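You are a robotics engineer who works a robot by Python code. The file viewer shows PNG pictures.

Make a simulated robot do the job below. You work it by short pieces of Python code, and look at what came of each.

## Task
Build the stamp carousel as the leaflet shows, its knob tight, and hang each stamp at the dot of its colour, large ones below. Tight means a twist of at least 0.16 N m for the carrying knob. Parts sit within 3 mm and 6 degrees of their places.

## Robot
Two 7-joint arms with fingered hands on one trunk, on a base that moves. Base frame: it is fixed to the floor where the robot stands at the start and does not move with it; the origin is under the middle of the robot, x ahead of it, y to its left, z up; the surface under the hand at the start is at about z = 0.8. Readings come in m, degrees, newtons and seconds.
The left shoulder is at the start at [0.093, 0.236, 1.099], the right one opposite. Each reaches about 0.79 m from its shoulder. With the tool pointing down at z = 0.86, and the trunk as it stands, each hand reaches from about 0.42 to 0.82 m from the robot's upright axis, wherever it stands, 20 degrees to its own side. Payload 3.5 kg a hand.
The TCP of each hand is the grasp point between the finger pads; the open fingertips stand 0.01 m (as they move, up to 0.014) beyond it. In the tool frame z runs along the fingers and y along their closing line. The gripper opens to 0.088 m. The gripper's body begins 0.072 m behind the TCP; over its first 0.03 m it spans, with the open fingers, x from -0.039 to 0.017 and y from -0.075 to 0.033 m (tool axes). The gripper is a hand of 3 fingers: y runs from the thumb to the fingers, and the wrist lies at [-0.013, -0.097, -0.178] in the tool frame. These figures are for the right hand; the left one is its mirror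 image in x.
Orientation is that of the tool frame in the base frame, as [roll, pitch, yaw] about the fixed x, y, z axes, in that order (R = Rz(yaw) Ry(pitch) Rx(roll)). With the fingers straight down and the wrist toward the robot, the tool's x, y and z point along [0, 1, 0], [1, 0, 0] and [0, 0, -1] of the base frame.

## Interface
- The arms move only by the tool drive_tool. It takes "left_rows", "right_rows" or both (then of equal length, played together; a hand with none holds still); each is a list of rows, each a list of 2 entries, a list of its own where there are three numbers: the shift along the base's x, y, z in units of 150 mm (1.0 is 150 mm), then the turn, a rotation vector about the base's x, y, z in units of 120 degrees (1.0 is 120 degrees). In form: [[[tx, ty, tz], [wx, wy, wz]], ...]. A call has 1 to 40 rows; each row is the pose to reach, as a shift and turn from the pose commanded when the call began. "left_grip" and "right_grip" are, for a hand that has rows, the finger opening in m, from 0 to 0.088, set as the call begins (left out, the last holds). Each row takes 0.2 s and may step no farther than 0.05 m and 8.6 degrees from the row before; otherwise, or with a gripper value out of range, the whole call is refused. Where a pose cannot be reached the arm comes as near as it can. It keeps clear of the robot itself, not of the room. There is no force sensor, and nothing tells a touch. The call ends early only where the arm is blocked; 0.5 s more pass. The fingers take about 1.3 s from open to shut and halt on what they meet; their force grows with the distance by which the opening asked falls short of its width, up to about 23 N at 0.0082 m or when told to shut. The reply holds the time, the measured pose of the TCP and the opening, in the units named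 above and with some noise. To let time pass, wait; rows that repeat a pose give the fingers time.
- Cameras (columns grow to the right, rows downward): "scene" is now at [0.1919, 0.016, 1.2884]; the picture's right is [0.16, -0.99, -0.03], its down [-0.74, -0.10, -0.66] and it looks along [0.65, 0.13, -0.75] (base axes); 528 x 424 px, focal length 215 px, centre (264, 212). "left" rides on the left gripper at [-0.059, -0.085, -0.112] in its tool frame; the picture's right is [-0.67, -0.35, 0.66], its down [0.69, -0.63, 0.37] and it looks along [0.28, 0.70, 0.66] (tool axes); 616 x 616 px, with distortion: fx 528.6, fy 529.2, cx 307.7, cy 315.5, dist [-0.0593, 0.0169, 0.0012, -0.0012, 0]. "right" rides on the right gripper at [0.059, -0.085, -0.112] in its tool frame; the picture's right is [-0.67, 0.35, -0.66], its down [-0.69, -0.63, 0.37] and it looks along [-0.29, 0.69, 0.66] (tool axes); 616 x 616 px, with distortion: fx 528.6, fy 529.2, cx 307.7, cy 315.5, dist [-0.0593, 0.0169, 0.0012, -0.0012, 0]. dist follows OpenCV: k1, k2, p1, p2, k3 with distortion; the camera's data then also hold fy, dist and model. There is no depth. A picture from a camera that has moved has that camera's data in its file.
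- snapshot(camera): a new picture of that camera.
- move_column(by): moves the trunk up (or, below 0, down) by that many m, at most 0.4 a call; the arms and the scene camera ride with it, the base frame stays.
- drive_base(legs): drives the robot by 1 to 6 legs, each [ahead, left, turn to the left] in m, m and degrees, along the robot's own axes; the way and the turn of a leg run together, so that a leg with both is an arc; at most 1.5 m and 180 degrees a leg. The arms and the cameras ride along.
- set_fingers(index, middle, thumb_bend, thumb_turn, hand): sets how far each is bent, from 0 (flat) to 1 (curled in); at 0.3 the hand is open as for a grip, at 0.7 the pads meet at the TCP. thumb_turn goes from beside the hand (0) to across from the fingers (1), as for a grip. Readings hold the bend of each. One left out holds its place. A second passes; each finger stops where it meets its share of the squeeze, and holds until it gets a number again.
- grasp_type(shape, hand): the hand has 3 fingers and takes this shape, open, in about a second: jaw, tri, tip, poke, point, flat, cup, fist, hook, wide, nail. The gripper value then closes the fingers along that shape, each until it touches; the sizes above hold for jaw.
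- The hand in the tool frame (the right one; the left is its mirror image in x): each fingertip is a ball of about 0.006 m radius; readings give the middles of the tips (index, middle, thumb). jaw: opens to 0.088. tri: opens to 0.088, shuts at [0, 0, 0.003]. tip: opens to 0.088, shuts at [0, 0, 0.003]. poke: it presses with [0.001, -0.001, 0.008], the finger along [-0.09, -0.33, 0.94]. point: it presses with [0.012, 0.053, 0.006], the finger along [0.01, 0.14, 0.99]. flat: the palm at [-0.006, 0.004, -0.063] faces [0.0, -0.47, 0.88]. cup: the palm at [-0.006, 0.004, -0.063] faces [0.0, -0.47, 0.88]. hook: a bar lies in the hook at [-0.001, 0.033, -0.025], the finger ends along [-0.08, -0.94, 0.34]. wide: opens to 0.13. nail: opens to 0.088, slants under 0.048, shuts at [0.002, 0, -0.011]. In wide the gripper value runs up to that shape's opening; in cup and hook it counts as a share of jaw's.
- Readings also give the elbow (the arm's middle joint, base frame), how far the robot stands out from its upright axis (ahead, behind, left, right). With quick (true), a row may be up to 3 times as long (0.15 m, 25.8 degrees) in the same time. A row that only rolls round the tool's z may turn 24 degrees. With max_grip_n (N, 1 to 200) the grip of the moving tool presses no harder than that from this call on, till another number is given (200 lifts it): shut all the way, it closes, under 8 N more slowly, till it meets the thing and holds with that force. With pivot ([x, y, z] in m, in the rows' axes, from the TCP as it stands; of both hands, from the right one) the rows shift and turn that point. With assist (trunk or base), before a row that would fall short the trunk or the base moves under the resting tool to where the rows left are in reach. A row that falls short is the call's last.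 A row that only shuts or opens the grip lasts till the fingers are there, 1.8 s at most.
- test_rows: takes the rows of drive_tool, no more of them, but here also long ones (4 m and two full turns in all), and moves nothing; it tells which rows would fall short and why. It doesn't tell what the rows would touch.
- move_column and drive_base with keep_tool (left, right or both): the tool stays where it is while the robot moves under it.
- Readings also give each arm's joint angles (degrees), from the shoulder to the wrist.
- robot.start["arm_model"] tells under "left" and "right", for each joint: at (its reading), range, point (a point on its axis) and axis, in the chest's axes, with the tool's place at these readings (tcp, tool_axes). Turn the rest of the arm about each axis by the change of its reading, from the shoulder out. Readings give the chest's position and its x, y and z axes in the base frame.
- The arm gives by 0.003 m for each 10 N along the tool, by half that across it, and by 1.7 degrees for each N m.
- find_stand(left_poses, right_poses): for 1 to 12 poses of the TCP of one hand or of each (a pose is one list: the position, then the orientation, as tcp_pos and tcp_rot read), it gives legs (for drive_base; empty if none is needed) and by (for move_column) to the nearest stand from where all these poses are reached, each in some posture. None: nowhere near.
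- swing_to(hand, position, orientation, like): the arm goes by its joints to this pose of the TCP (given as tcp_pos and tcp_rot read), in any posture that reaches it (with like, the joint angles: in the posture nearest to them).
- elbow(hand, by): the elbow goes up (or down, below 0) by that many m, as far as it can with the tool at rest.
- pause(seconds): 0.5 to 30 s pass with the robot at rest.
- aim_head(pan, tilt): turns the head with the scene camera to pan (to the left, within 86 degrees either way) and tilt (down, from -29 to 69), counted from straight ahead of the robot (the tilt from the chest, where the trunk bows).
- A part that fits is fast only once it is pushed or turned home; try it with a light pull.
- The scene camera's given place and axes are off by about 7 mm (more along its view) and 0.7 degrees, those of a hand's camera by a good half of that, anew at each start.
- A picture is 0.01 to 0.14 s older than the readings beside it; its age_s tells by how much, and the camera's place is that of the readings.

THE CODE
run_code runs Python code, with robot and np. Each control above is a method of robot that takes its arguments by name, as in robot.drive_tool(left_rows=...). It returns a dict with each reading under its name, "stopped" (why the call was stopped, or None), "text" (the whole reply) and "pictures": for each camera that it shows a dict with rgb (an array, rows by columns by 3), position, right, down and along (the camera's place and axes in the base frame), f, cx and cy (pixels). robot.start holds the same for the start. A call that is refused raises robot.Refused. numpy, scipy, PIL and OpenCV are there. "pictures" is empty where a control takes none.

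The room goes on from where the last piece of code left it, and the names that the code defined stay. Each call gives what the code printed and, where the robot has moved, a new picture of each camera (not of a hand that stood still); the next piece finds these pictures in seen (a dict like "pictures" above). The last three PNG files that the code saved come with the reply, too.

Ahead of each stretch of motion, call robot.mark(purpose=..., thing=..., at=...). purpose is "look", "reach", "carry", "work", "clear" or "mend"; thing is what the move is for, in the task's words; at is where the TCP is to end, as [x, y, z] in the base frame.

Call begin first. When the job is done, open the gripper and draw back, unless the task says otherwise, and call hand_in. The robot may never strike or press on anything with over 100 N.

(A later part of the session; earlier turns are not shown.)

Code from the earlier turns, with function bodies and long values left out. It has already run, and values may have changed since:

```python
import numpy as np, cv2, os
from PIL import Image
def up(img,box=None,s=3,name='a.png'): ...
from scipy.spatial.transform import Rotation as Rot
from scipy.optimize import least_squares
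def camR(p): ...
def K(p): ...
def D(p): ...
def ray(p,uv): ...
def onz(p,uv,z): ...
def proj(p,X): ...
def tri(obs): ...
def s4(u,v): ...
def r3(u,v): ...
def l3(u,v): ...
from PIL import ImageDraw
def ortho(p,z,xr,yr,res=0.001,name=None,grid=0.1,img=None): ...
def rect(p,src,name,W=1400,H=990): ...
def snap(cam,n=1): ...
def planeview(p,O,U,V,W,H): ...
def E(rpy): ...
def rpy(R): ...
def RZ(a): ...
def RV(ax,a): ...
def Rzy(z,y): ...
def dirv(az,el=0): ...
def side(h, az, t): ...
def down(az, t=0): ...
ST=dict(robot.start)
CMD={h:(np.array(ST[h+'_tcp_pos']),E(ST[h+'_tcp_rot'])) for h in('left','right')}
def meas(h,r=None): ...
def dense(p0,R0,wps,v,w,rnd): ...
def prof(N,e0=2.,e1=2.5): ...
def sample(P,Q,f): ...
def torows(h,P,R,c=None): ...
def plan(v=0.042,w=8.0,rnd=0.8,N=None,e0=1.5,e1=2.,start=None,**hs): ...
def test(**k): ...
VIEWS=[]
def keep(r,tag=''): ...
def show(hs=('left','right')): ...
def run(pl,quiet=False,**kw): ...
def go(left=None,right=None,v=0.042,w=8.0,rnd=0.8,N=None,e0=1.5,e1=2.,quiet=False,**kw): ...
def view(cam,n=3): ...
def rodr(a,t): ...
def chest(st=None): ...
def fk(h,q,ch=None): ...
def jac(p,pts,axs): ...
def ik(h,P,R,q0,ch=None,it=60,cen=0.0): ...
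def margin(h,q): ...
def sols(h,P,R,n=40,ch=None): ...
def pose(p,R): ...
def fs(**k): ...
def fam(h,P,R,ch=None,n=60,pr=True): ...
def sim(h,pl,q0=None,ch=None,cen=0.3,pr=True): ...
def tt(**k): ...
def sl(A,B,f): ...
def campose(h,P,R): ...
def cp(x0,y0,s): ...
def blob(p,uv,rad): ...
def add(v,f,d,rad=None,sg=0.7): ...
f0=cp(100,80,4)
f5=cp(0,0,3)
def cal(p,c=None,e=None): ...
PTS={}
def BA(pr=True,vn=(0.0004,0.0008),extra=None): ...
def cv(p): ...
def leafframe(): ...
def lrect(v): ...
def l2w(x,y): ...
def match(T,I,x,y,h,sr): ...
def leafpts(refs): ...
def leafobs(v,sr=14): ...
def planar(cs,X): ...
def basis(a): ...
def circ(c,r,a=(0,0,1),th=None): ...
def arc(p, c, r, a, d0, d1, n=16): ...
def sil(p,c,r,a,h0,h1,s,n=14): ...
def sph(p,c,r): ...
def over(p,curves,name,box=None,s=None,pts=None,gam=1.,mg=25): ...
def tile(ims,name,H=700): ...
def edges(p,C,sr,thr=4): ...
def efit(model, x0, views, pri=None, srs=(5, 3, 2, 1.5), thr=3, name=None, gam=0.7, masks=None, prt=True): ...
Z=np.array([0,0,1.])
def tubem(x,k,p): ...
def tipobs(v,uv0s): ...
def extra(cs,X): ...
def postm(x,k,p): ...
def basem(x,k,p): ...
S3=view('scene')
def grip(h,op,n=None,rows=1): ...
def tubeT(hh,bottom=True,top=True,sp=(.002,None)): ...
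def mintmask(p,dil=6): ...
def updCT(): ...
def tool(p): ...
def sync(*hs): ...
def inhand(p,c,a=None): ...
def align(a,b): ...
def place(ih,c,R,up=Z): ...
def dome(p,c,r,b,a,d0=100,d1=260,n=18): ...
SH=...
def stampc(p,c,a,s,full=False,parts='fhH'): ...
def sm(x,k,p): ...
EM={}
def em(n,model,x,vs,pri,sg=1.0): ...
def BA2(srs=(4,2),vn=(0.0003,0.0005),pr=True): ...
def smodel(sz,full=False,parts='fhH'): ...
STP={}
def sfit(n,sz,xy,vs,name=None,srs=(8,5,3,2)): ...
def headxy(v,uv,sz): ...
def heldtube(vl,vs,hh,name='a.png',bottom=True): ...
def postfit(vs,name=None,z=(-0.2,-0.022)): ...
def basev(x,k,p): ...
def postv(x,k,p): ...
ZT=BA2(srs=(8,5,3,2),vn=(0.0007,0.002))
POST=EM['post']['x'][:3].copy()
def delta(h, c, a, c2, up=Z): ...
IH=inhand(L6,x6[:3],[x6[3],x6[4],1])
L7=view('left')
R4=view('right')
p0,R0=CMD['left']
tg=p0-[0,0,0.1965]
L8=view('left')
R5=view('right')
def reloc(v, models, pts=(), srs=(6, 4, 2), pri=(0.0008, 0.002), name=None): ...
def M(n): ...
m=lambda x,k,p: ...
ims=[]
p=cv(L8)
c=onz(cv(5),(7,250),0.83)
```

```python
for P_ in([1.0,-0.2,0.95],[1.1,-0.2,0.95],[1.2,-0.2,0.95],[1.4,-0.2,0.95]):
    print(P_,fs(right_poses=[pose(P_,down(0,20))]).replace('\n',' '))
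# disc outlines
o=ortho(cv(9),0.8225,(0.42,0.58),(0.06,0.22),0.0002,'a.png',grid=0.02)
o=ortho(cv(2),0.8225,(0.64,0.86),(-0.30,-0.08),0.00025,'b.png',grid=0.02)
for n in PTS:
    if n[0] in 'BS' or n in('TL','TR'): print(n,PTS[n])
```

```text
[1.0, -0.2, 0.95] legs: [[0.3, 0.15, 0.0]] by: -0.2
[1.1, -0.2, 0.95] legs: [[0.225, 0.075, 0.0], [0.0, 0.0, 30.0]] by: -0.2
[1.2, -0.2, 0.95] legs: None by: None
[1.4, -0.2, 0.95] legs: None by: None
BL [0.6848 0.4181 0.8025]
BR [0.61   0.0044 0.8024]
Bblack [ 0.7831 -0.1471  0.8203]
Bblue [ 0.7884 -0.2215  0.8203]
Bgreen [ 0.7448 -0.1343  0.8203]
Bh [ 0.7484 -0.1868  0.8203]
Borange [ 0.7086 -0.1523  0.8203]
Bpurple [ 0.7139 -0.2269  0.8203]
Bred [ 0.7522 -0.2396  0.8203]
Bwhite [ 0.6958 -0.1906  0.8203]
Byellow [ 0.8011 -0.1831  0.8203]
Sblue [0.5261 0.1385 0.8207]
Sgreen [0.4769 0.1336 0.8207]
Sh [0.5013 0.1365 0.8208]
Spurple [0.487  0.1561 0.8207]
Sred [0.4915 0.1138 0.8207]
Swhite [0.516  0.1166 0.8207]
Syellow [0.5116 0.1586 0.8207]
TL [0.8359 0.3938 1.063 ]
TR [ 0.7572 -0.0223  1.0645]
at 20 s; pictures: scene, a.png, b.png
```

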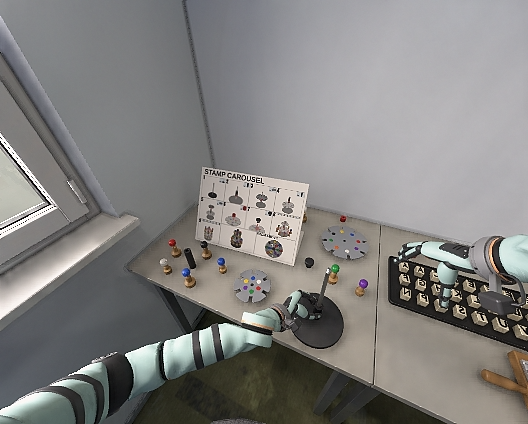

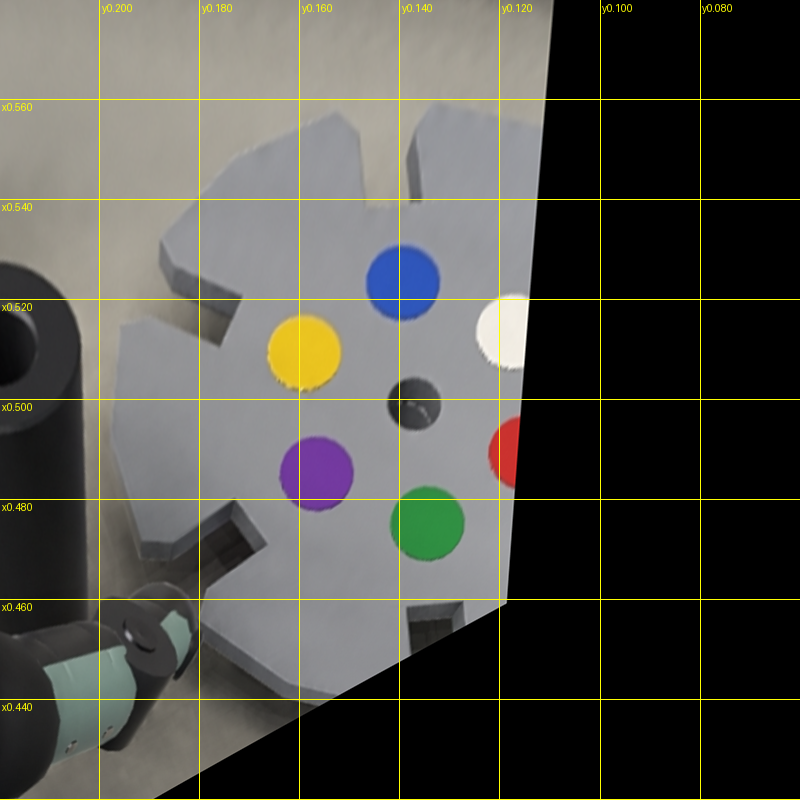

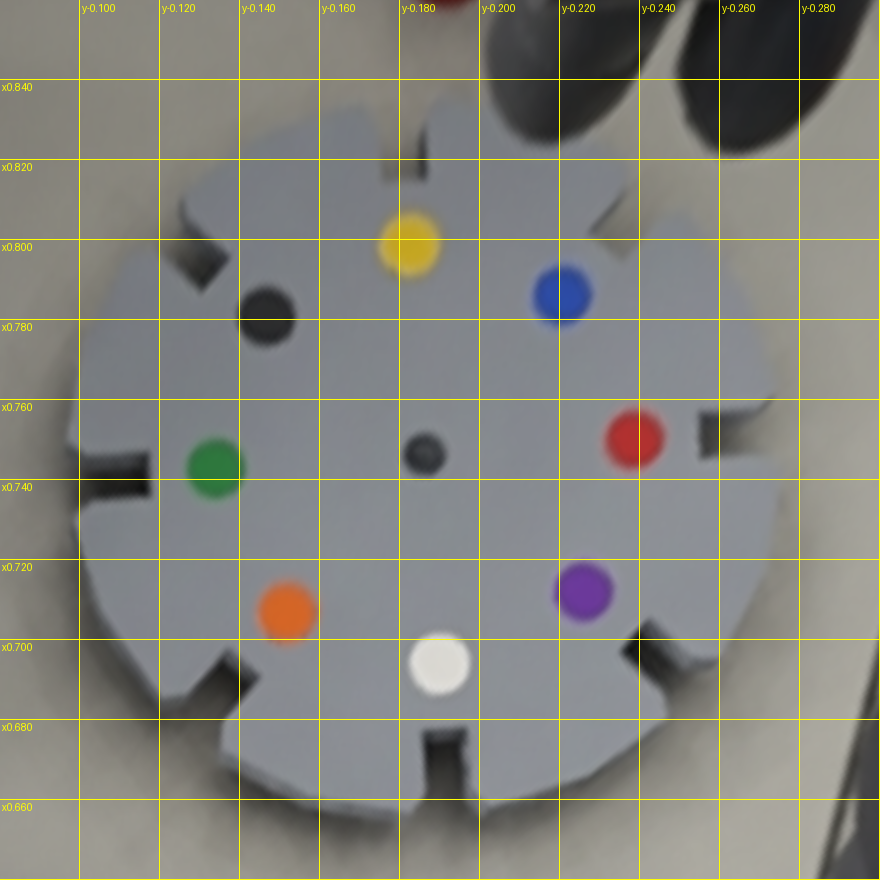

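```python
print('Lwhite');sfit('Lwhite','L',headxy(5,(351,164),'L'),[5,2,L8['id']],'a.png')
print('Sred');sfit('Sred','S',headxy(5,(371,166),'S'),[5,2])
print('Lpurple');sfit('Lpurple','L',headxy(5,(358,120),'L'),[5])
print('4th foot',onz(cv(5),(292,117),ZT+0.007))
print('Lblue');sfit('Lblue','L',headxy(7,(177,190),'L'),[1,7,0])
print('Swhite');sfit('Swhite','S',headxy(7,(69,105),'S'),[7,0,6])
for n,uv in dict(footfront=f5(435,549),footback=f5(849,600),footback2=f5(790,415),strut=f5(755,418)).items(): print(n,onz(cv(5),uv,ZT+.003))
print('wall',onz(cv(5),f5(1000,300),ZT),onz(cv(5),f5(1140,715),ZT),onz(cv(0),f0(900,292),ZT),onz(cv(0),f0(1300,372),ZT),onz(cv(0),f0(305,305),ZT))
print('front',onz(cv(0),f0(5,596),ZT),onz(cv(0),f0(400,775),ZT),onz(cv(0),f0(905,990),ZT),onz(cv(0),(404,358),ZT))
print('collar',tri([(cv(0),s4(1044,323)),(cv(2),r3(980,778)),(cv(L8),cp(200,90,6)(585,28))]))
print('knob',tri([(cv(0),s4(877,527)),(cv(2),r3(335,935)),(cv(5),f5(562,657)),(cv(L8),(177,190))]))
o=ortho(cv(0),ZT,(0.1,1.2),(-0.7,0.7),0.001,'b.png')
up(S3['rgb'],(100,280,528,424),3,'c.png')
```

```text
Lwhite
fit [ 0.8744 -0.0214  0.7995] sd [0.29 0.07 0.13] n 216 med 0.25 inl 0.87
Sred
fit [ 0.9439 -0.0186  0.7983] sd [0.73 0.15 0.45] n 130 med 0.25 inl 0.86
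Lpurple
fit [0.9461 0.0472 0.7987] sd [1.65 0.67 0.87] n 74 med 0.20 inl 0.96
4th foot [0.891  0.09   0.8059]
Lblue
fit [0.4858 0.3503 0.7996] sd [0.08 0.08 0.1 ] n 185 med 0.21 inl 0.79
Swhite
fit [0.521  0.4527 0.7995] sd [0.31 0.42 0.2 ] n 198 med 0.21 inl 0.91
footfront [0.6111 0.0049 0.8019]
footback [ 0.7963 -0.0306  0.8019]
footback2 [0.8153 0.0578 0.8019]
strut [0.7928 0.0561 0.8019]
wall [1.0308 0.1344 0.7989] [ 0.9684 -0.1075  0.7989] [ 0.9671 -0.0786  0.7989] [ 0.8733 -0.4144  0.7989] [0.8892 0.5202 0.7989]
front [0.5026 0.5835 0.7989] [0.4065 0.2367 0.7989] [ 0.3296 -0.0641  0.7989] [ 0.2979 -0.2042  0.7989]
collar (array([ 0.8999, -0.2009,  0.8172]), [array([-0. , -0.1]), array([0.1, 0.5]), array([-0.4, -0. ])])
knob (array([ 0.621 , -0.0493,  0.8278]), [array([0.2, 0.1]), array([-0.4,  0.6]), array([ 1.4, -1.4]), array([0.2, 1.8])])
at 20 s; pictures: a.png, b.png, c.png
```

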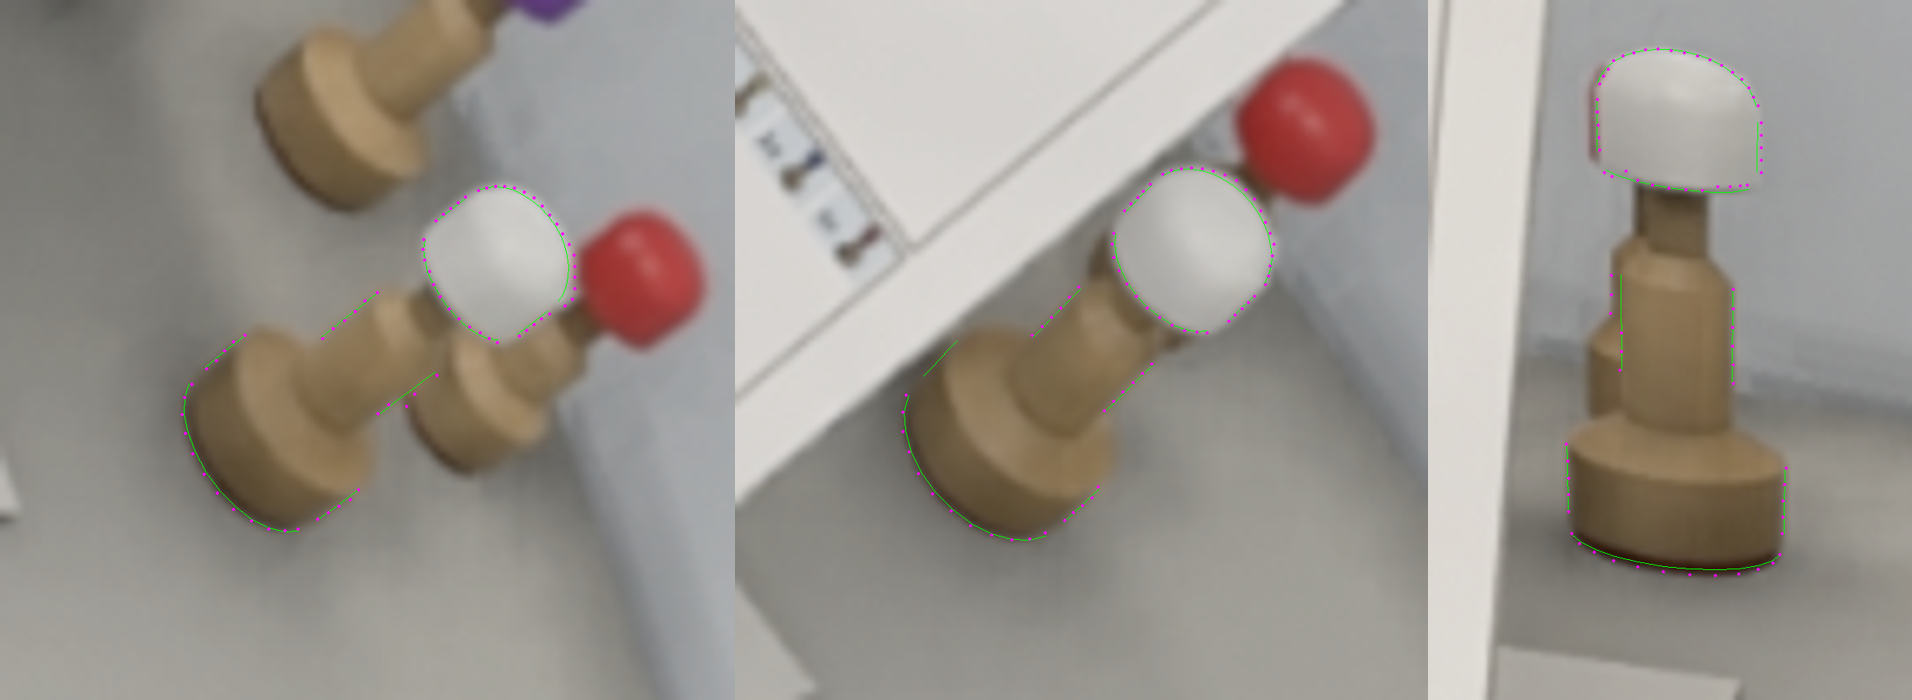

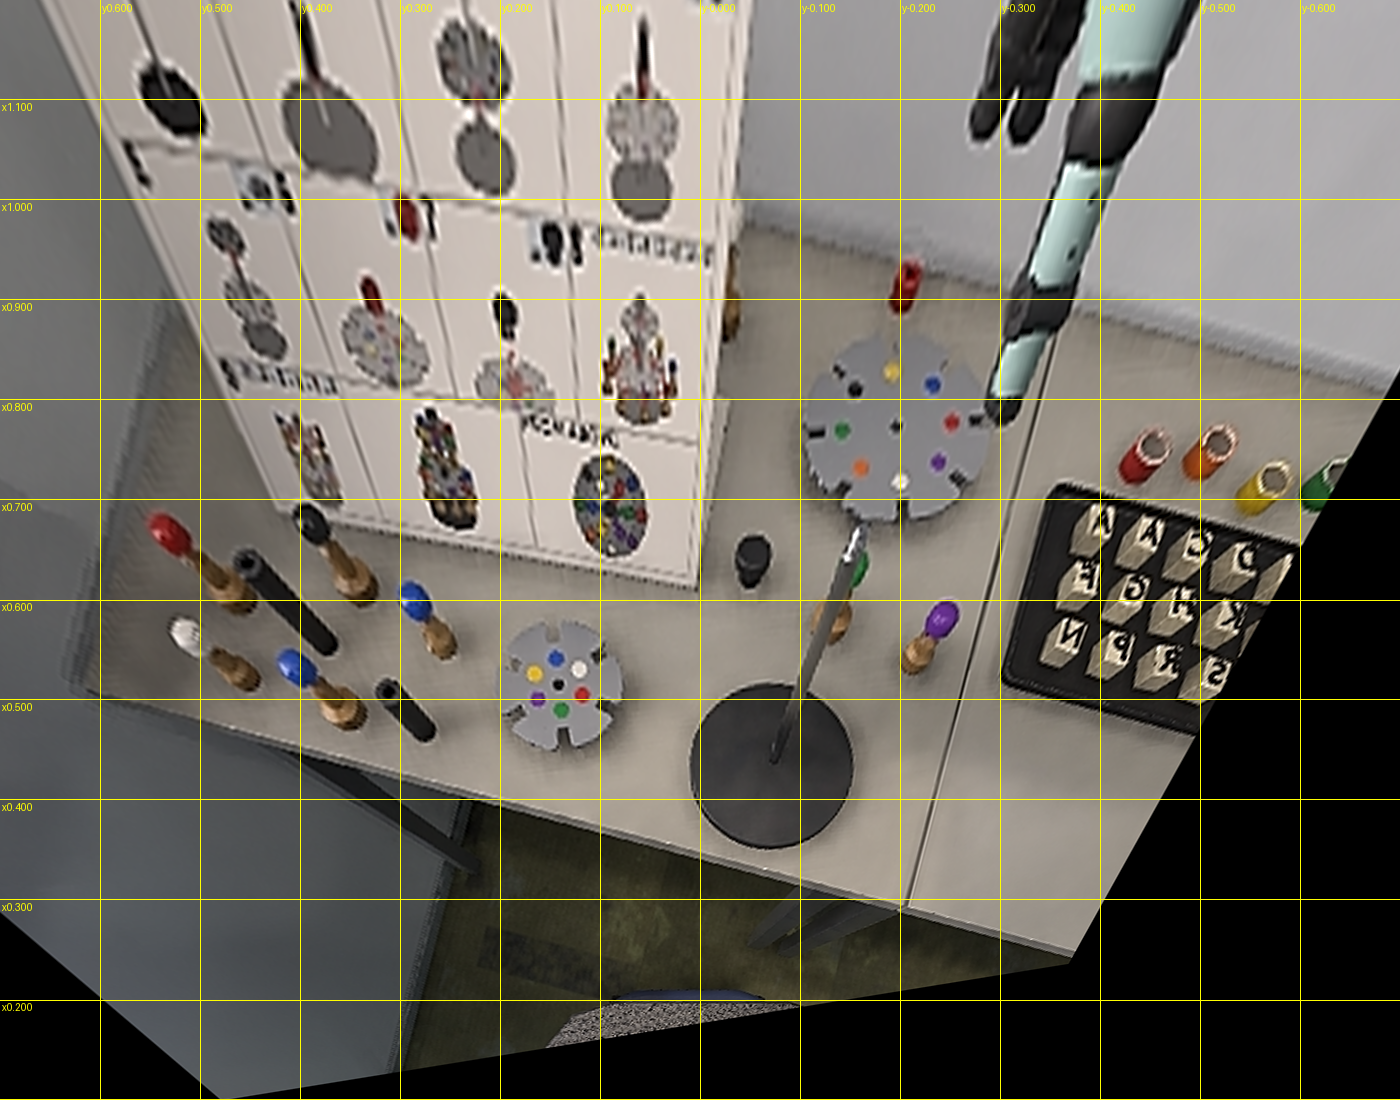

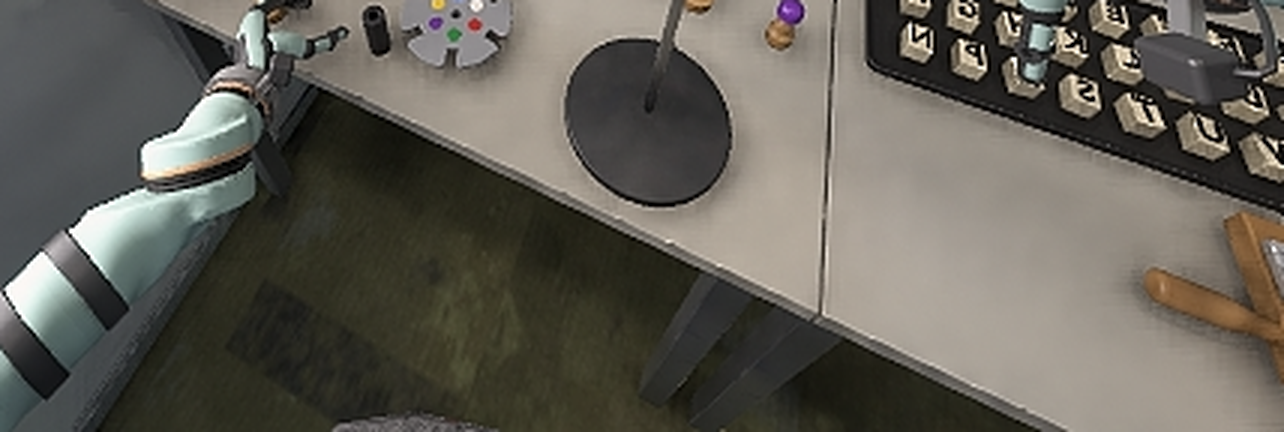

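```python
def sup(az,al): return Rzy(dirv(az,-al),[0,0,-1])   # fingers below, thumb on top
def chest_at(dz):  # dz: column relative to the start height
    x=np.interp(dz,[-.175,0,.14,.28],[.095,.0355,-.012,-.04]);z=1.095+dz*1.03;pt=np.interp(dz,[-.175,0,.14,.28],[23,12,3.15,0])
    return np.array([x,0,z]),Rot.from_euler('y',pt,degrees=True).as_matrix()
BC=PTS['Bh'].copy()
azB=np.degrees(np.arctan2(*(BC-(PTS['Bwhite']+PTS['Bpurple'])/2)[[1,0]]));print(azB)
def Rturn(f): return RV(dirv(azB-90),70*f)*down(28-f*(28-(azB-180)))
print(rpy(Rturn(1)),rpy(sup(azB,20)))
pr0=CMD['right'][0];prA=np.array([0.56,-0.27,1.0])
wr=[(pr0+(prA-pr0)*f+[0,-0.03*np.sin(np.pi*f),0],Rturn(f)) for f in np.linspace(0,1,7)[1:]]
p0,R0=CMD['left']
wl=[(p0+[0,0,0.004],None,0.1),(p0-0.05*R0.apply([0,0,1]),None,0.6),([0.39,0.14,1.06],side('left',-92,30)),([0.385,0.15,1.14],side('left',-95,30))]
tt(left=wl,right=wr)
pl=plan(left=wl,right=wr);Q,_=sim('right',pl);print(Q[::3].round(0))
ch=chest_at(0.07);q=Q[-1]
gB=BC-0.068*dirv(azB);gB[2]=0.817
st={'right':(prA-[0,0,.07],sup(azB,20))}
pl2=plan(start=st,right=[(gB,None),(gB+[0,0,.1],sup(azB,0)),([.52,-.22,1.08],sup(50,-10)),([.41,-.133,1.08],sup(72,-10)),([.41,-.133,.90],None)])
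Q2,_=sim('right',pl2,q0=q,ch=ch);print(Q2[::2].round(0))
print(proj(campose('left',[0.385,0.15,1.07],side('left',-95,30)),[POST,POST+[0,0,.04],POST-[0,0,.15],POST+[0.09,0,.03],POST+[-.09,0,.03]]))
```

```text
26.728170835762477
[-110.        0.      -63.2718] [-110.        0.      -63.2718]
27 rows: right hand would fall short: row 7, 8, 9, 10, 11, 12, 13, 14, 15, 16, 17, 18, 27 (row 7: joint 5 at its end (1 is at the shoulder); short by 0.008 m and 8.0 degrees; another posture of the arm reaches the last pose; with assist the robot looks for a place from which the rows are in reach)
sim err max 0.0000 min margin [ 81.  43.  92.  10.  70. 122.  60.] end [ 20.  78. -16. 134.  94. -36.  77.]
sim err max 0.0175 min margin [40. 55.  0.  5.  0. 84. 27.] end [  71.   74.  -83.  103. -118.   44.   15.]
sim err max 0.0175 min margin [40. 55.  0.  5.  0. 84. 27.] end [  71.   74.  -83.  103. -118.   44.   15.]
[[  85.   92.  -84.  135. -127.   54. -145.]
 [  78.   91.  -81.  138. -152.   64. -115.]
 [  77.   88.  -83.  137. -164.   75.  -95.]
 [ 129.   64. -147.  132. -164.   66.  -36.]
 [ 125.   59. -147.  129. -164.   70.  -12.]
 [ 102.   71. -118.  124. -161.   80.  -16.]
 [  92.   73. -105.  118. -151.   75.   -5.]
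 [  83.   74.  -96.  112. -140.   64.    6.]
 [  74.   74.  -86.  105. -124.   49.   13.]]
sim err max 0.0000 min margin [ 97.  53.  63.  12.  37. 119.  96.] end [ 32.  73. -56. 118. -62.  21. -76.]
[[  73.   77.  -82.  107. -122.   45.   18.]
 [  72.   63.  -84.   88. -119.   41.   14.]
 [  72.   51.  -84.   69. -110.   35.    5.]
 [  71.   56.  -80.   78. -122.   25.   20.]
 [  66.   67.  -72.   94. -125.   22.   21.]
 [  67.   81.  -72.  109. -106.   17.    6.]
 [  63.   92.  -65.  119.  -70.   17.  -30.]
 [  54.   94.  -54.  127.  -56.   22.  -49.]
 [  50.   92.  -53.  132.  -57.   24.  -55.]
 [  42.   83.  -56.  128.  -61.   20.  -63.]
 [  33.   74.  -56.  120.  -62.   21.  -74.]]
[[599.8599 317.7306]
 [640.8736 260.026 ]
 [485.3906 475.0389]
 [518.5757 196.3499]
 [792.7869 392.6251]]
at 20 s; pictures: scene
```

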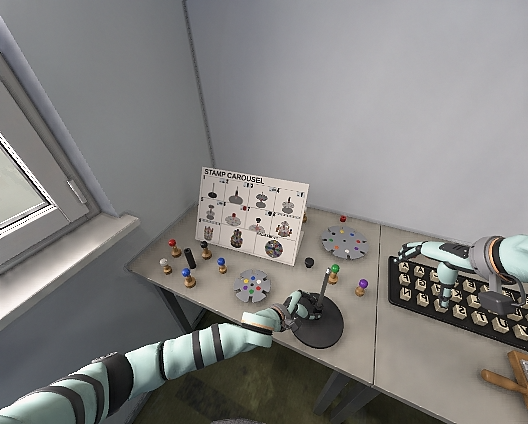

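```python
def seg(a,b,r0,r1,n): f=np.linspace(0,1,n)[:,None];return np.c_[np.array(a)*(1-f)+np.array(b)*f,r0*(1-f)+r1*f]
def handsph(h,op):
    yt=op/2+.006;S=[]
    for x0,x1 in((.005,.010),(-.009,-.013)):
        a,b,c,d=(x0,yt,.003),((x0*2+x1)/3,yt*.9+.008,-.018),((x0+2*x1)/3,yt*.6+.018,-.04),(x1,.022+.1*yt,-.068)
        S+=[seg(a,b,.0063,.007,3),seg(b,c,.007,.008,3)[1:],seg(c,d,.008,.011,3)[1:]]
    a,b,c,d=(0,-yt,.002),(0,-yt*.9-.005,-.018),(0,-yt*.62-.014,-.042),(-.002,-.03,-.078)
    S+=[seg(a,b,.0068,.0075,3),seg(b,c,.0075,.011,3)[1:],seg(c,d,.013,.018,4)[1:]]
    nf=sum(len(s) for s in S)
    S+=[np.array([[x,y,-.088,.016] for x in(-.023,.001) for y in(-.059,-.034,-.008,.017)])]
    S+=[seg((-.013,-.04,-.108),(-.013,-.097,-.178),.036,.052,4),np.array([[.064,-.093,-.121,.032],[.045,-.115,-.155,.025]])]
    S=np.concatenate(S)
    if h=='left': S[:,0]*=-1
    return S
def armsph(h,P,R,op=0.045,q=None,ch=None):
    S=handsph(h,op).copy();S[:,:3]=np.array(P)+R.apply(S[:,:3])
    if q is not None:
        _,_,pts,_=fk(h,q,ch);S=np.r_[S,seg(pts[5],pts[3],.05,.048,7)[1:],seg(pts[3],pts[1],.052,.06,6)[1:]]
    return S
NT=np.array([np.cos(np.radians(-14.4)),np.sin(np.radians(-14.4)),0]);TT=np.array([-NT[1],NT[0],0])
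def dcyl(X,c,r,z0,z1):
    a=np.hypot(X[:,0]-c[0],X[:,1]-c[1])-r;b=np.maximum(z0-X[:,2],X[:,2]-z1)
    return np.minimum(np.maximum(a,b),0)+np.hypot(np.maximum(a,0),np.maximum(b,0))
def dbox(X,c,A,hs):
    q=np.abs((X-c)@A.T)-hs;return np.linalg.norm(np.maximum(q,0),axis=1)+np.minimum(q.max(1),0)
def dstamp(X,c,sz):
    s=SH[sz];return np.minimum.reduce([dcyl(X,c,s[0],c[2],c[2]+.018),dcyl(X,c,.009,c[2],c[2]+s[6]),dcyl(X,c,.0125,c[2]+s[6],c[2]+s[6]+.017)])
O_,U_,V_=leafframe();A_=np.array([U_/np.linalg.norm(U_),V_/np.linalg.norm(V_),np.cross(U_,V_)/np.linalg.norm(np.cross(U_,V_))])
LEAFB=(O_+U_/2+V_/2,A_,np.array([np.linalg.norm(U_)/2+.002,np.linalg.norm(V_)/2+.002,.005]))
TA=np.array([NT,TT,Z])
ENV={'table':lambda X:dbox(X,NT*.65+TT*-.4+Z*(ZT-.015),TA,np.array([.315,1.12,.015])),
 'wall':lambda X:0.955-X@NT,'wallL':lambda X:0.725-X@TT,'sill':lambda X:dbox(X,NT*-.2+TT*.75+Z*.93,TA,np.array([.62,.09,.03])),
 'leaf':lambda X:dbox(X,*LEAFB),'post':lambda X:dcyl(X,POST,.005,.8,POST[2]),'base':lambda X:dcyl(X,POST,.08,.8,.815),
 'strut':lambda X:np.minimum(dcyl(X,(.795,.07),.015,.8,1.0),dcyl(X,(.845,.335),.015,.8,1.0)),
 'tray':lambda X:dbox(X,np.array([.55,-.57,.81]),TA,np.array([.105,.245,.022])),
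 'cups':lambda X:dbox(X,np.array([.70,-.56,.81]),TA,np.array([.02,.17,.025])),
 'tubeL':lambda X:dcyl(X,EM['tubeL']['x'],.012,.8,.89),'discS':lambda X:dcyl(X,PTS['Sh'],.062,.815,.821),'discB':lambda X:dcyl(X,BC,.09,.815,.821),
 'knob':lambda X:dcyl(X,(.621,-.049),.017,.8,.829),'collar':lambda X:dcyl(X,(.9,-.201),.012,.8,.818),'tubeS':lambda X:dcyl(X,POST,.012,.8,.879)}
for n in('Lblack','Sblue','Lgreen','Spurple','Lred'): STP[n]=EM['st_'+n]['x'].copy()
for n in STP: ENV[n]=lambda X,n=n:dstamp(X,STP[n],n[0])
def clear(S,skip=()):
    return {n:(f(S[:,:3])-S[:,3]).min() for n,f in ENV.items() if n not in skip}
def check(pl,op=0.045,skip=(),q0=None,ch=None,lim=0.02,held=None):
    Ss={}
    for h,(P,R) in pl.items():
        Q,E_=sim(h,pl,q0=q0[h] if q0 else None,ch=ch,pr=False);best={}
        Ss[h]=[armsph(h,P[i],R[i],op[h] if isinstance(op,dict) else op,Q[i],ch) for i in range(len(P))]
        if held and h in held: Ss[h]=[np.r_[S,np.c_[P[i]+R[i].apply(held[h][:,:3]),held[h][:,3]]] for i,S in enumerate(Ss[h])]
        for i,S in enumerate(Ss[h]):
            for n,d in clear(S,skip).items():
                if d<best.get(n,(9,))[0]: best[n]=(d,i)
        print(h,len(P),'rows ikerr %.4f'%E_.max(),'margin',np.min([margin(h,q) for q in Q],0).round(0),'end',Q[-1].round(0),{n:(round(float(d)*1e3),i) for n,(d,i) in best.items() if d<lim})
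    for h in('left','right'):
        if h not in Ss: Ss[h]=[armsph(h,*CMD[h],ST[h+'_opening'],ST[h+'_joint angles'])]*len(next(iter(Ss.values())))
    d=[(np.linalg.norm(a[:,None,:3]-b[None,:,:3],axis=2)-a[:,None,3]-b[None,:,3]).min() for a,b in zip(Ss['left'],Ss['right'])]
    if min(d)<0.05: print('  arms apart',round(min(d)*1e3),int(np.argmin(d)))
def jpath(h,q1,q0=None,n=8,P1=None,R1=None,start=None,ch=None):
    q0=np.array(ST[h+'_joint angles'] if q0 is None else q0,float);p0,R0=start or CMD[h];out=[]
    a,Ra=fk(h,q0,ch)[:2];b,Rb=fk(h,q1,ch)[:2];d0=p0-a;d1=(np.array(P1)-b) if P1 is not None else d0
    w0=(R0*Rot.from_matrix(Ra).inv()).as_rotvec();w1=(R1*Rot.from_matrix(Rb).inv()).as_rotvec() if R1 is not None else w0
    for f in np.linspace(0,1,n+1)[1:]:
        p,Rm=fk(h,q0+(np.array(q1)-q0)*f,ch)[:2];out.append((p+d0*(1-f)+d1*f,Rot.from_rotvec(w0*(1-f)+w1*f)*Rot.from_matrix(Rm)))
    return out
def ttr(pl):
    n=len(next(iter(pl.values()))[0]); idx=np.arange(n) if n<=40 else np.linspace(0,n-1,40).round().astype(int)
    r=robot.test_rows(**{h+'_rows':torows(h,P[idx],R[idx]) for h,(P,R) in pl.items()})
    s=' | '.join(l for l in r['text'].split('\n') if 'fingertips' not in l)[:600];print(n,'rows:',s);return 'short' not in s
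S6=view('scene');p=cv(S6)
over(p,[sph(p,s[:3],s[3]) for h in CMD for s in armsph(h,*CMD[h],ST[h+'_opening'],ST[h+'_joint angles'])[:-5]],'a.png',box=(0,200,528,424),s=3.4);
prA=np.array([0.58,-0.27,1.01])
q1,e=ik('right',prA,sup(azB,20),[71,74,-83,103,-118,44,15]);print(q1,e)
wr=jpath('right',q1,P1=prA,R1=sup(azB,20))
wl=[(p0+[0,0,0.004],None,0.1),(p0-0.05*R0.apply([0,0,1]),None,0.6),([0.39,0.14,1.06],side('left',-98,30)),([0.39,0.16,1.14],side('left',-108,30))]
pl=plan(left=wl,right=wr);ttr(pl);check(pl,{'left':.045,'right':.03})
print(proj(campose('left',[0.39,0.16,1.07],side('left',-108,30)),[POST,POST+[0,0,.04],POST-[0,0,.15],POST+[0.09,0,.03],POST+[-.09,0,.03]]))
```

```text
[  72.7738   72.0697  -83.2086   97.8622 -113.7757   45.2714    9.8231] 7.789519735320695e-06
25 rows: right hand would fall short: row 25 (row 25: joint 7 at its end (1 is at the shoulder); short by 0.003 m and 183.0 degrees; another posture of the arm reaches the last pose; with assist the robot looks for a place from which the rows are in reach)
left 25 rows ikerr 0.0001 margin [ 84.  43.  92.  17.  39. 115.  60.] end [ 24.  73. -16. 122. 125. -49.  48.] {'post': (16, 0), 'tubeS': (9, 0)}
right 25 rows ikerr 0.0000 margin [ 84.  56.  62.  10.  41. 110.  25.] end [  69.   72.  -77.   98. -116.   49.    8.] {}
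[[539.3237 272.9975]
 [572.5645 217.0101]
 [444.4596 429.7446]
 [450.953  164.9303]
 [712.0273 321.4953]]
at 20 s; pictures: scene, a.png
```

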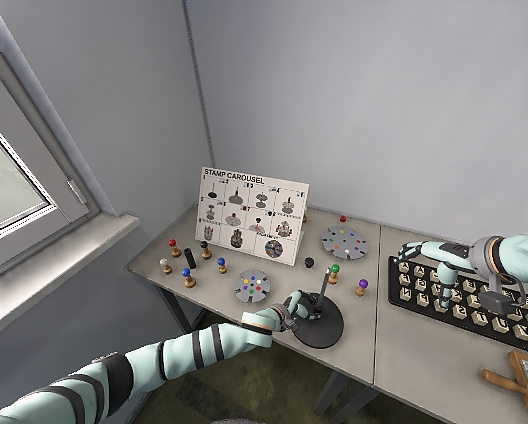

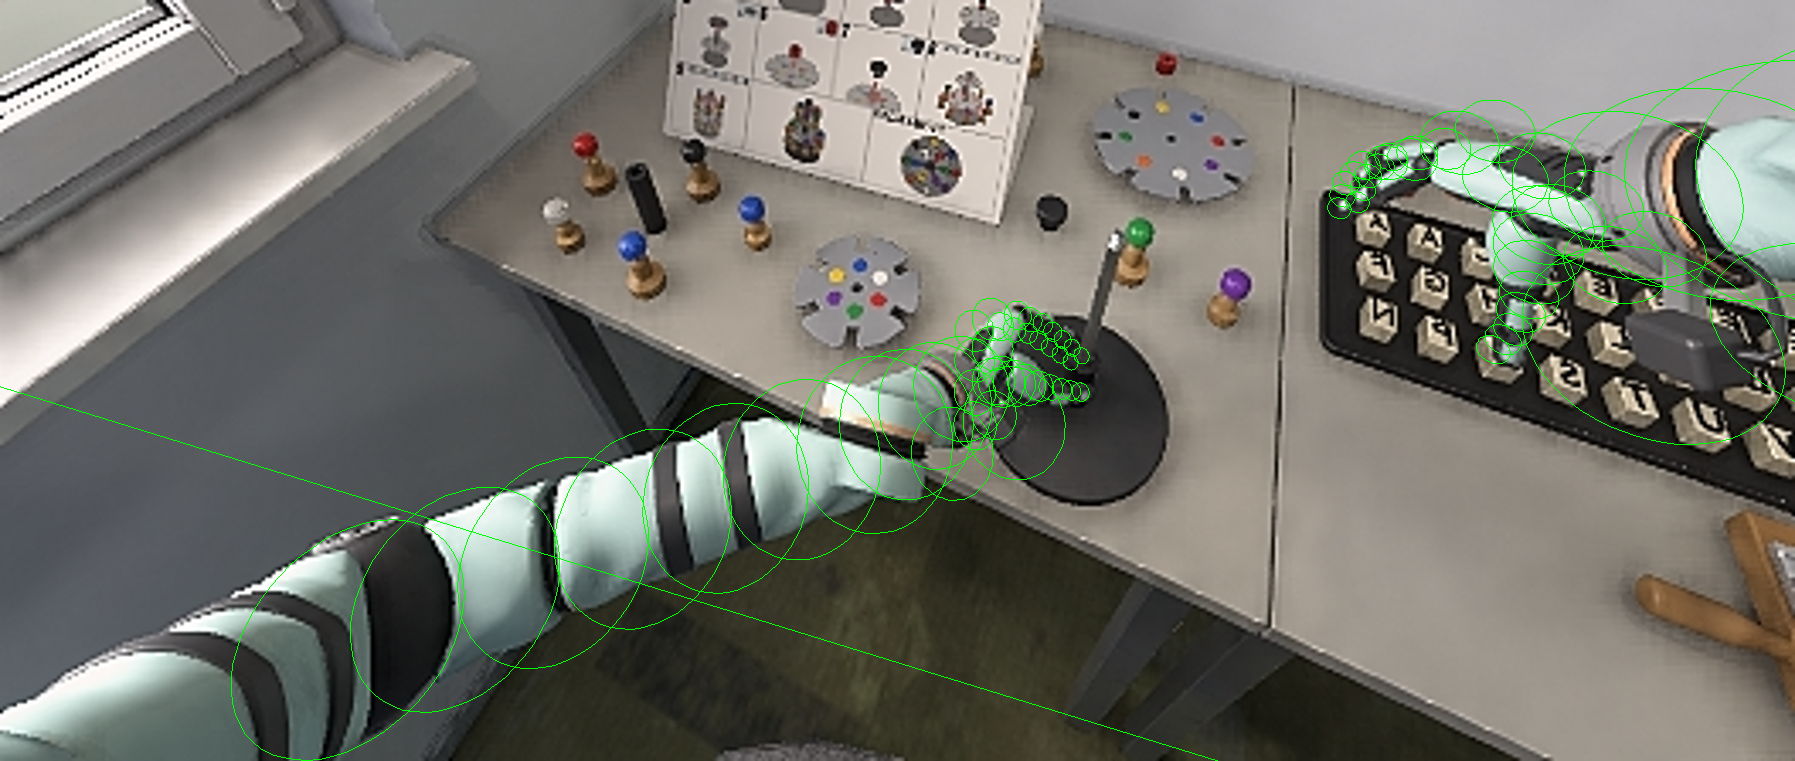

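```python
def torows(h,P,R,c=None):
    p0,R0=c or CMD[h];rows=[];prev=np.zeros(3)
    for i in range(len(P)):
        w=(R[i]*R0.inv()).as_rotvec(degrees=True);n=np.linalg.norm(w)
        if n>1e-6:
            w=min((w,w-360*w/n,w+360*w/n),key=lambda a:np.linalg.norm(a-prev))
        prev=w;rows.append([((P[i]-p0)/0.15).tolist(),(w/120).tolist()])
    return rows
ttr(pl)
def toolplane(v,x0,name=None,yr=(-.06,.07),zr=(-.09,.025),res=0.00015):
    p=cv(v);t,R=tool(VIEWS[v] if isinstance(v,int) else v)
    ys=np.arange(yr[0],yr[1],res);zs=np.arange(zr[0],zr[1],res);Y,Zz=np.meshgrid(ys,zs,indexing='ij')
    uv=proj(p,t+R.apply(np.c_[np.full(Y.size,x0),Y.ravel(),Zz.ravel()])).astype(np.float32)
    img=(255*(p['rgb']/255.)**.55).astype(np.uint8)
    im=Image.fromarray(cv2.remap(img,uv[:,0].reshape(Y.shape),uv[:,1].reshape(Y.shape),cv2.INTER_CUBIC));d=ImageDraw.Draw(im)
    for y in np.arange(-.06,.071,.01): r=(y-yr[0])/res;d.line([(0,r),(im.width,r)],fill=(255,255,0));d.text((2,r),'y%d'%round(y*1e3),fill=(255,0,0))
    for z in np.arange(-.09,.03,.01): c=(z-zr[0])/res;d.line([(c,0),(c,im.height)],fill=(255,255,0));d.text((c+2,2),'z%d'%round(z*1e3),fill=(255,0,0))
    return im
tile([toolplane(1,-.013),toolplane(11,-.013)],'a.png',866)
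up(R4['rgb'],(0,0,300,200),4,'b.png')
```

```text
25 rows: every row is in reach
at 20 s; pictures: scene, a.png, b.png
```

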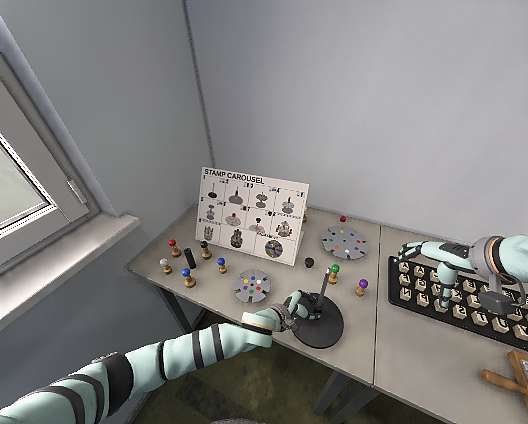

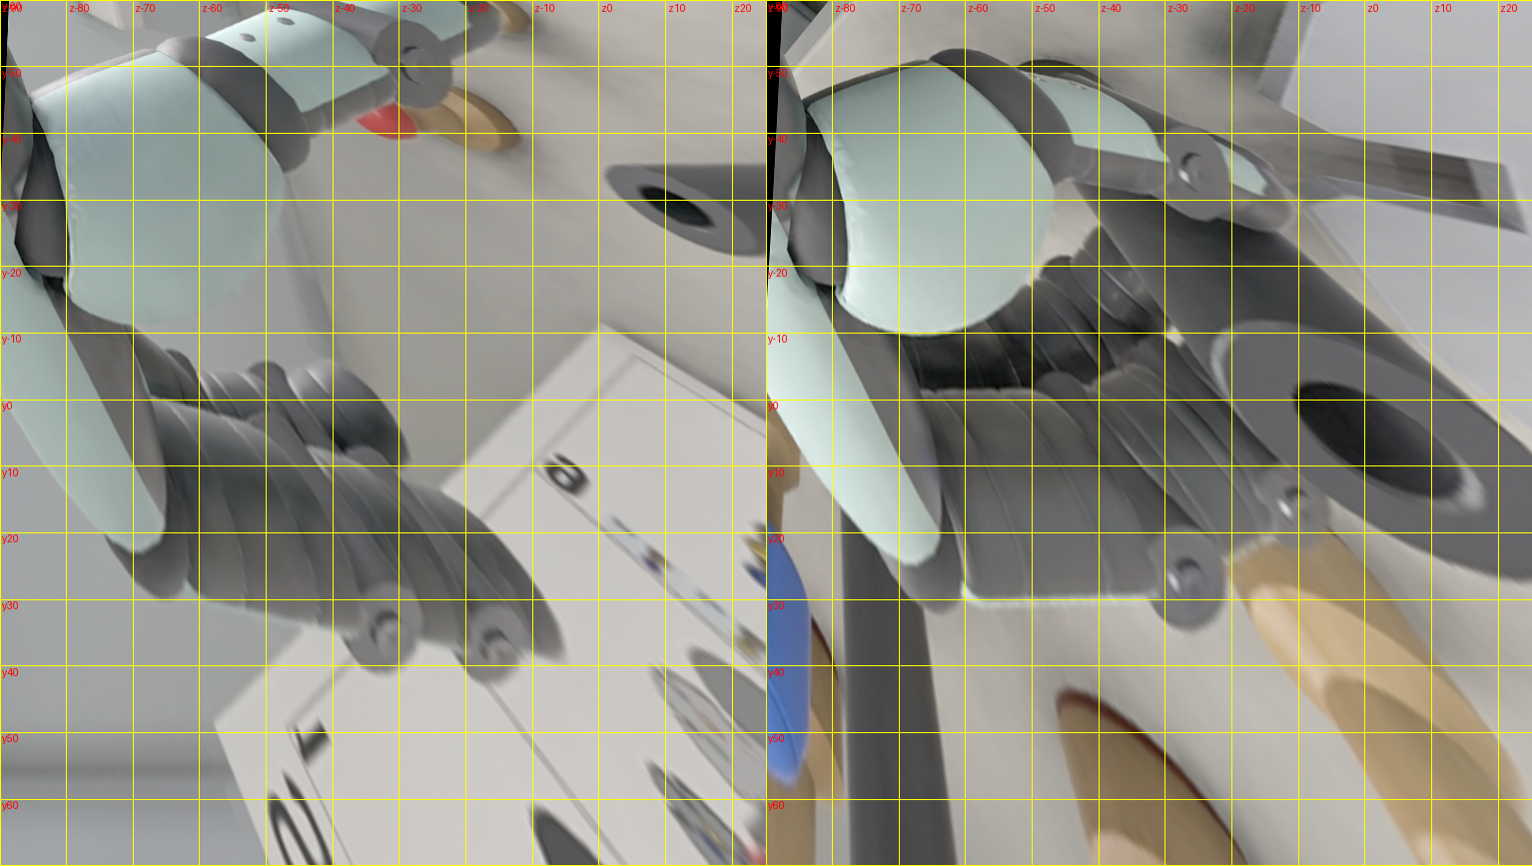

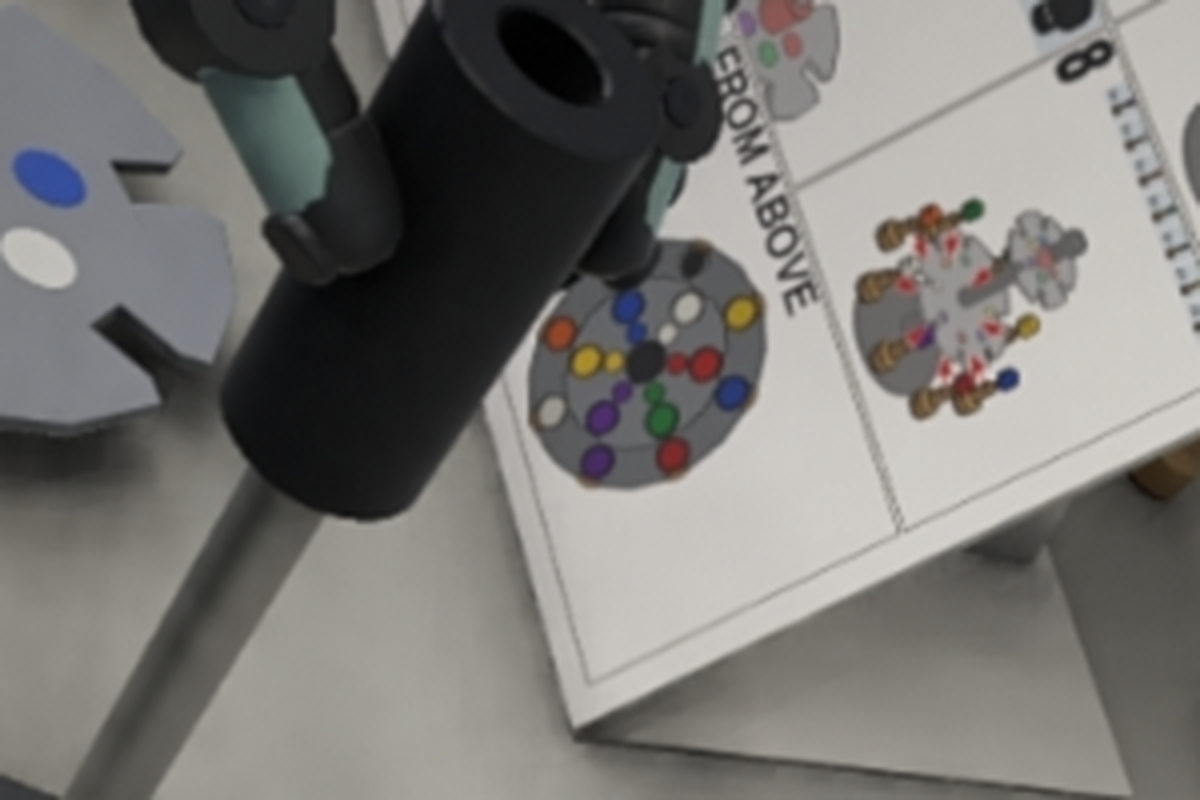

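```python
prA=np.array([0.58,-0.27,1.0])
q1,e=ik('right',prA,sup(azB,12),[71,74,-83,103,-118,44,15]);print(q1,e)
wr=jpath('right',q1,P1=prA,R1=sup(azB,12))
wl=[(p0+[0,0,0.004],None,0.07),(p0+[0,0,.004]-0.05*R0.apply([0,0,1]),None,0.6),([0.40,0.14,1.06],side('left',-98,30)),([0.39,0.16,1.14],side('left',-108,30))]
pl=plan(left=wl,right=wr);ok=ttr(pl);check(pl,{'left':.045,'right':.048});print((pl['left'][0][:6]-p0)*1e3)
if ok:
    robot.mark(purpose='clear',thing='short spacer',at=[0.39,0.16,1.14])
    r=run(pl,left_grip=0.048,right_grip=0.048)
    robot.mark(purpose='reach',thing='large disc',at=[0.68,-0.22,0.84])
    r=robot.move_column(by=-0.07);keep(r);sync();show()
    L9=view('left');R6=view('right');S7=view('scene')
```

```text
[  66.3418   72.9725  -80.7248   99.947  -122.7024   34.5061   20.1388] 3.940527498723888e-05
25 rows: every row is in reach
left 25 rows ikerr 0.0001 margin [ 84.  43.  92.  18.  39. 115.  60.] end [ 24.  73. -16. 122. 125. -49.  48.] {'post': (16, 0), 'tubeS': (9, 0)}
right 25 rows ikerr 0.0000 margin [ 84.  56.  62.  10.  39. 110.  25.] end [  58.   71.  -69.  100. -125.   41.   14.] {}
[[-0.0299  0.3069  0.6279]
 [-0.146   1.4971  2.534 ]
 [-0.4054  4.1497  5.319 ]
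 [-0.8825  8.9863  9.2653]
 [-1.6074 16.1606 14.5548]
 [-2.5773 25.2385 21.2292]]
25 rows
left [0.3898 0.1596 1.1389] [179.2, 60.4, 71.1] open 0.0476 err mm [-0.2 -0.4 -1.1] deg [-0.51 -0.25 -0.21] q [108.5, 92.5, -123.4, 125.0, 13.8, 23.8, 130.2] elb [0.1514, 0.4988, 1.3588]
right [ 0.5791 -0.2711  1.0022] [-102.4, -0.1, -63.2] open 0.0472 err mm [-0.9 -1.1  2.2] deg [-0.27  0.31  0.07] q [49.4, 70.3, -56.2, 101.6, -127.9, 48.2, 8.2] elb [0.2005, -0.4916, 1.1892]
t 26.5 chest [-0.012, 0.0002, 1.24] [ 0.998  0.    -0.055] base [0.0009, -0.0033, -0.0]
left [0.3909 0.1602 1.0702] [179.7, 60.4, 71.5] open 0.0476 err mm [0.3 2.2 0.8] deg [-0.12  0.03 -0.14] q [101.0, 99.2, -109.5, 129.9, -2.0, 21.3, 146.3] elb [0.1476, 0.5143, 1.2693]
right [ 0.5765 -0.2698  0.9335] [-102.3, -0.1, -63.1] open 0.0472 err mm [-0.5  1.2 -0.5] deg [-0.03  0.07  0.22] q [42.3, 69.8, -42.5, 106.6, -133.3, 55.5, 5.1] elb [0.2003, -0.4947, 1.094]
t 27.9 chest [0.0079, 0.0004, 1.1684] [ 0.993  0.    -0.119] base [0.001, -0.0033, -0.0]
at 28 s; pictures: scene, right, left
```

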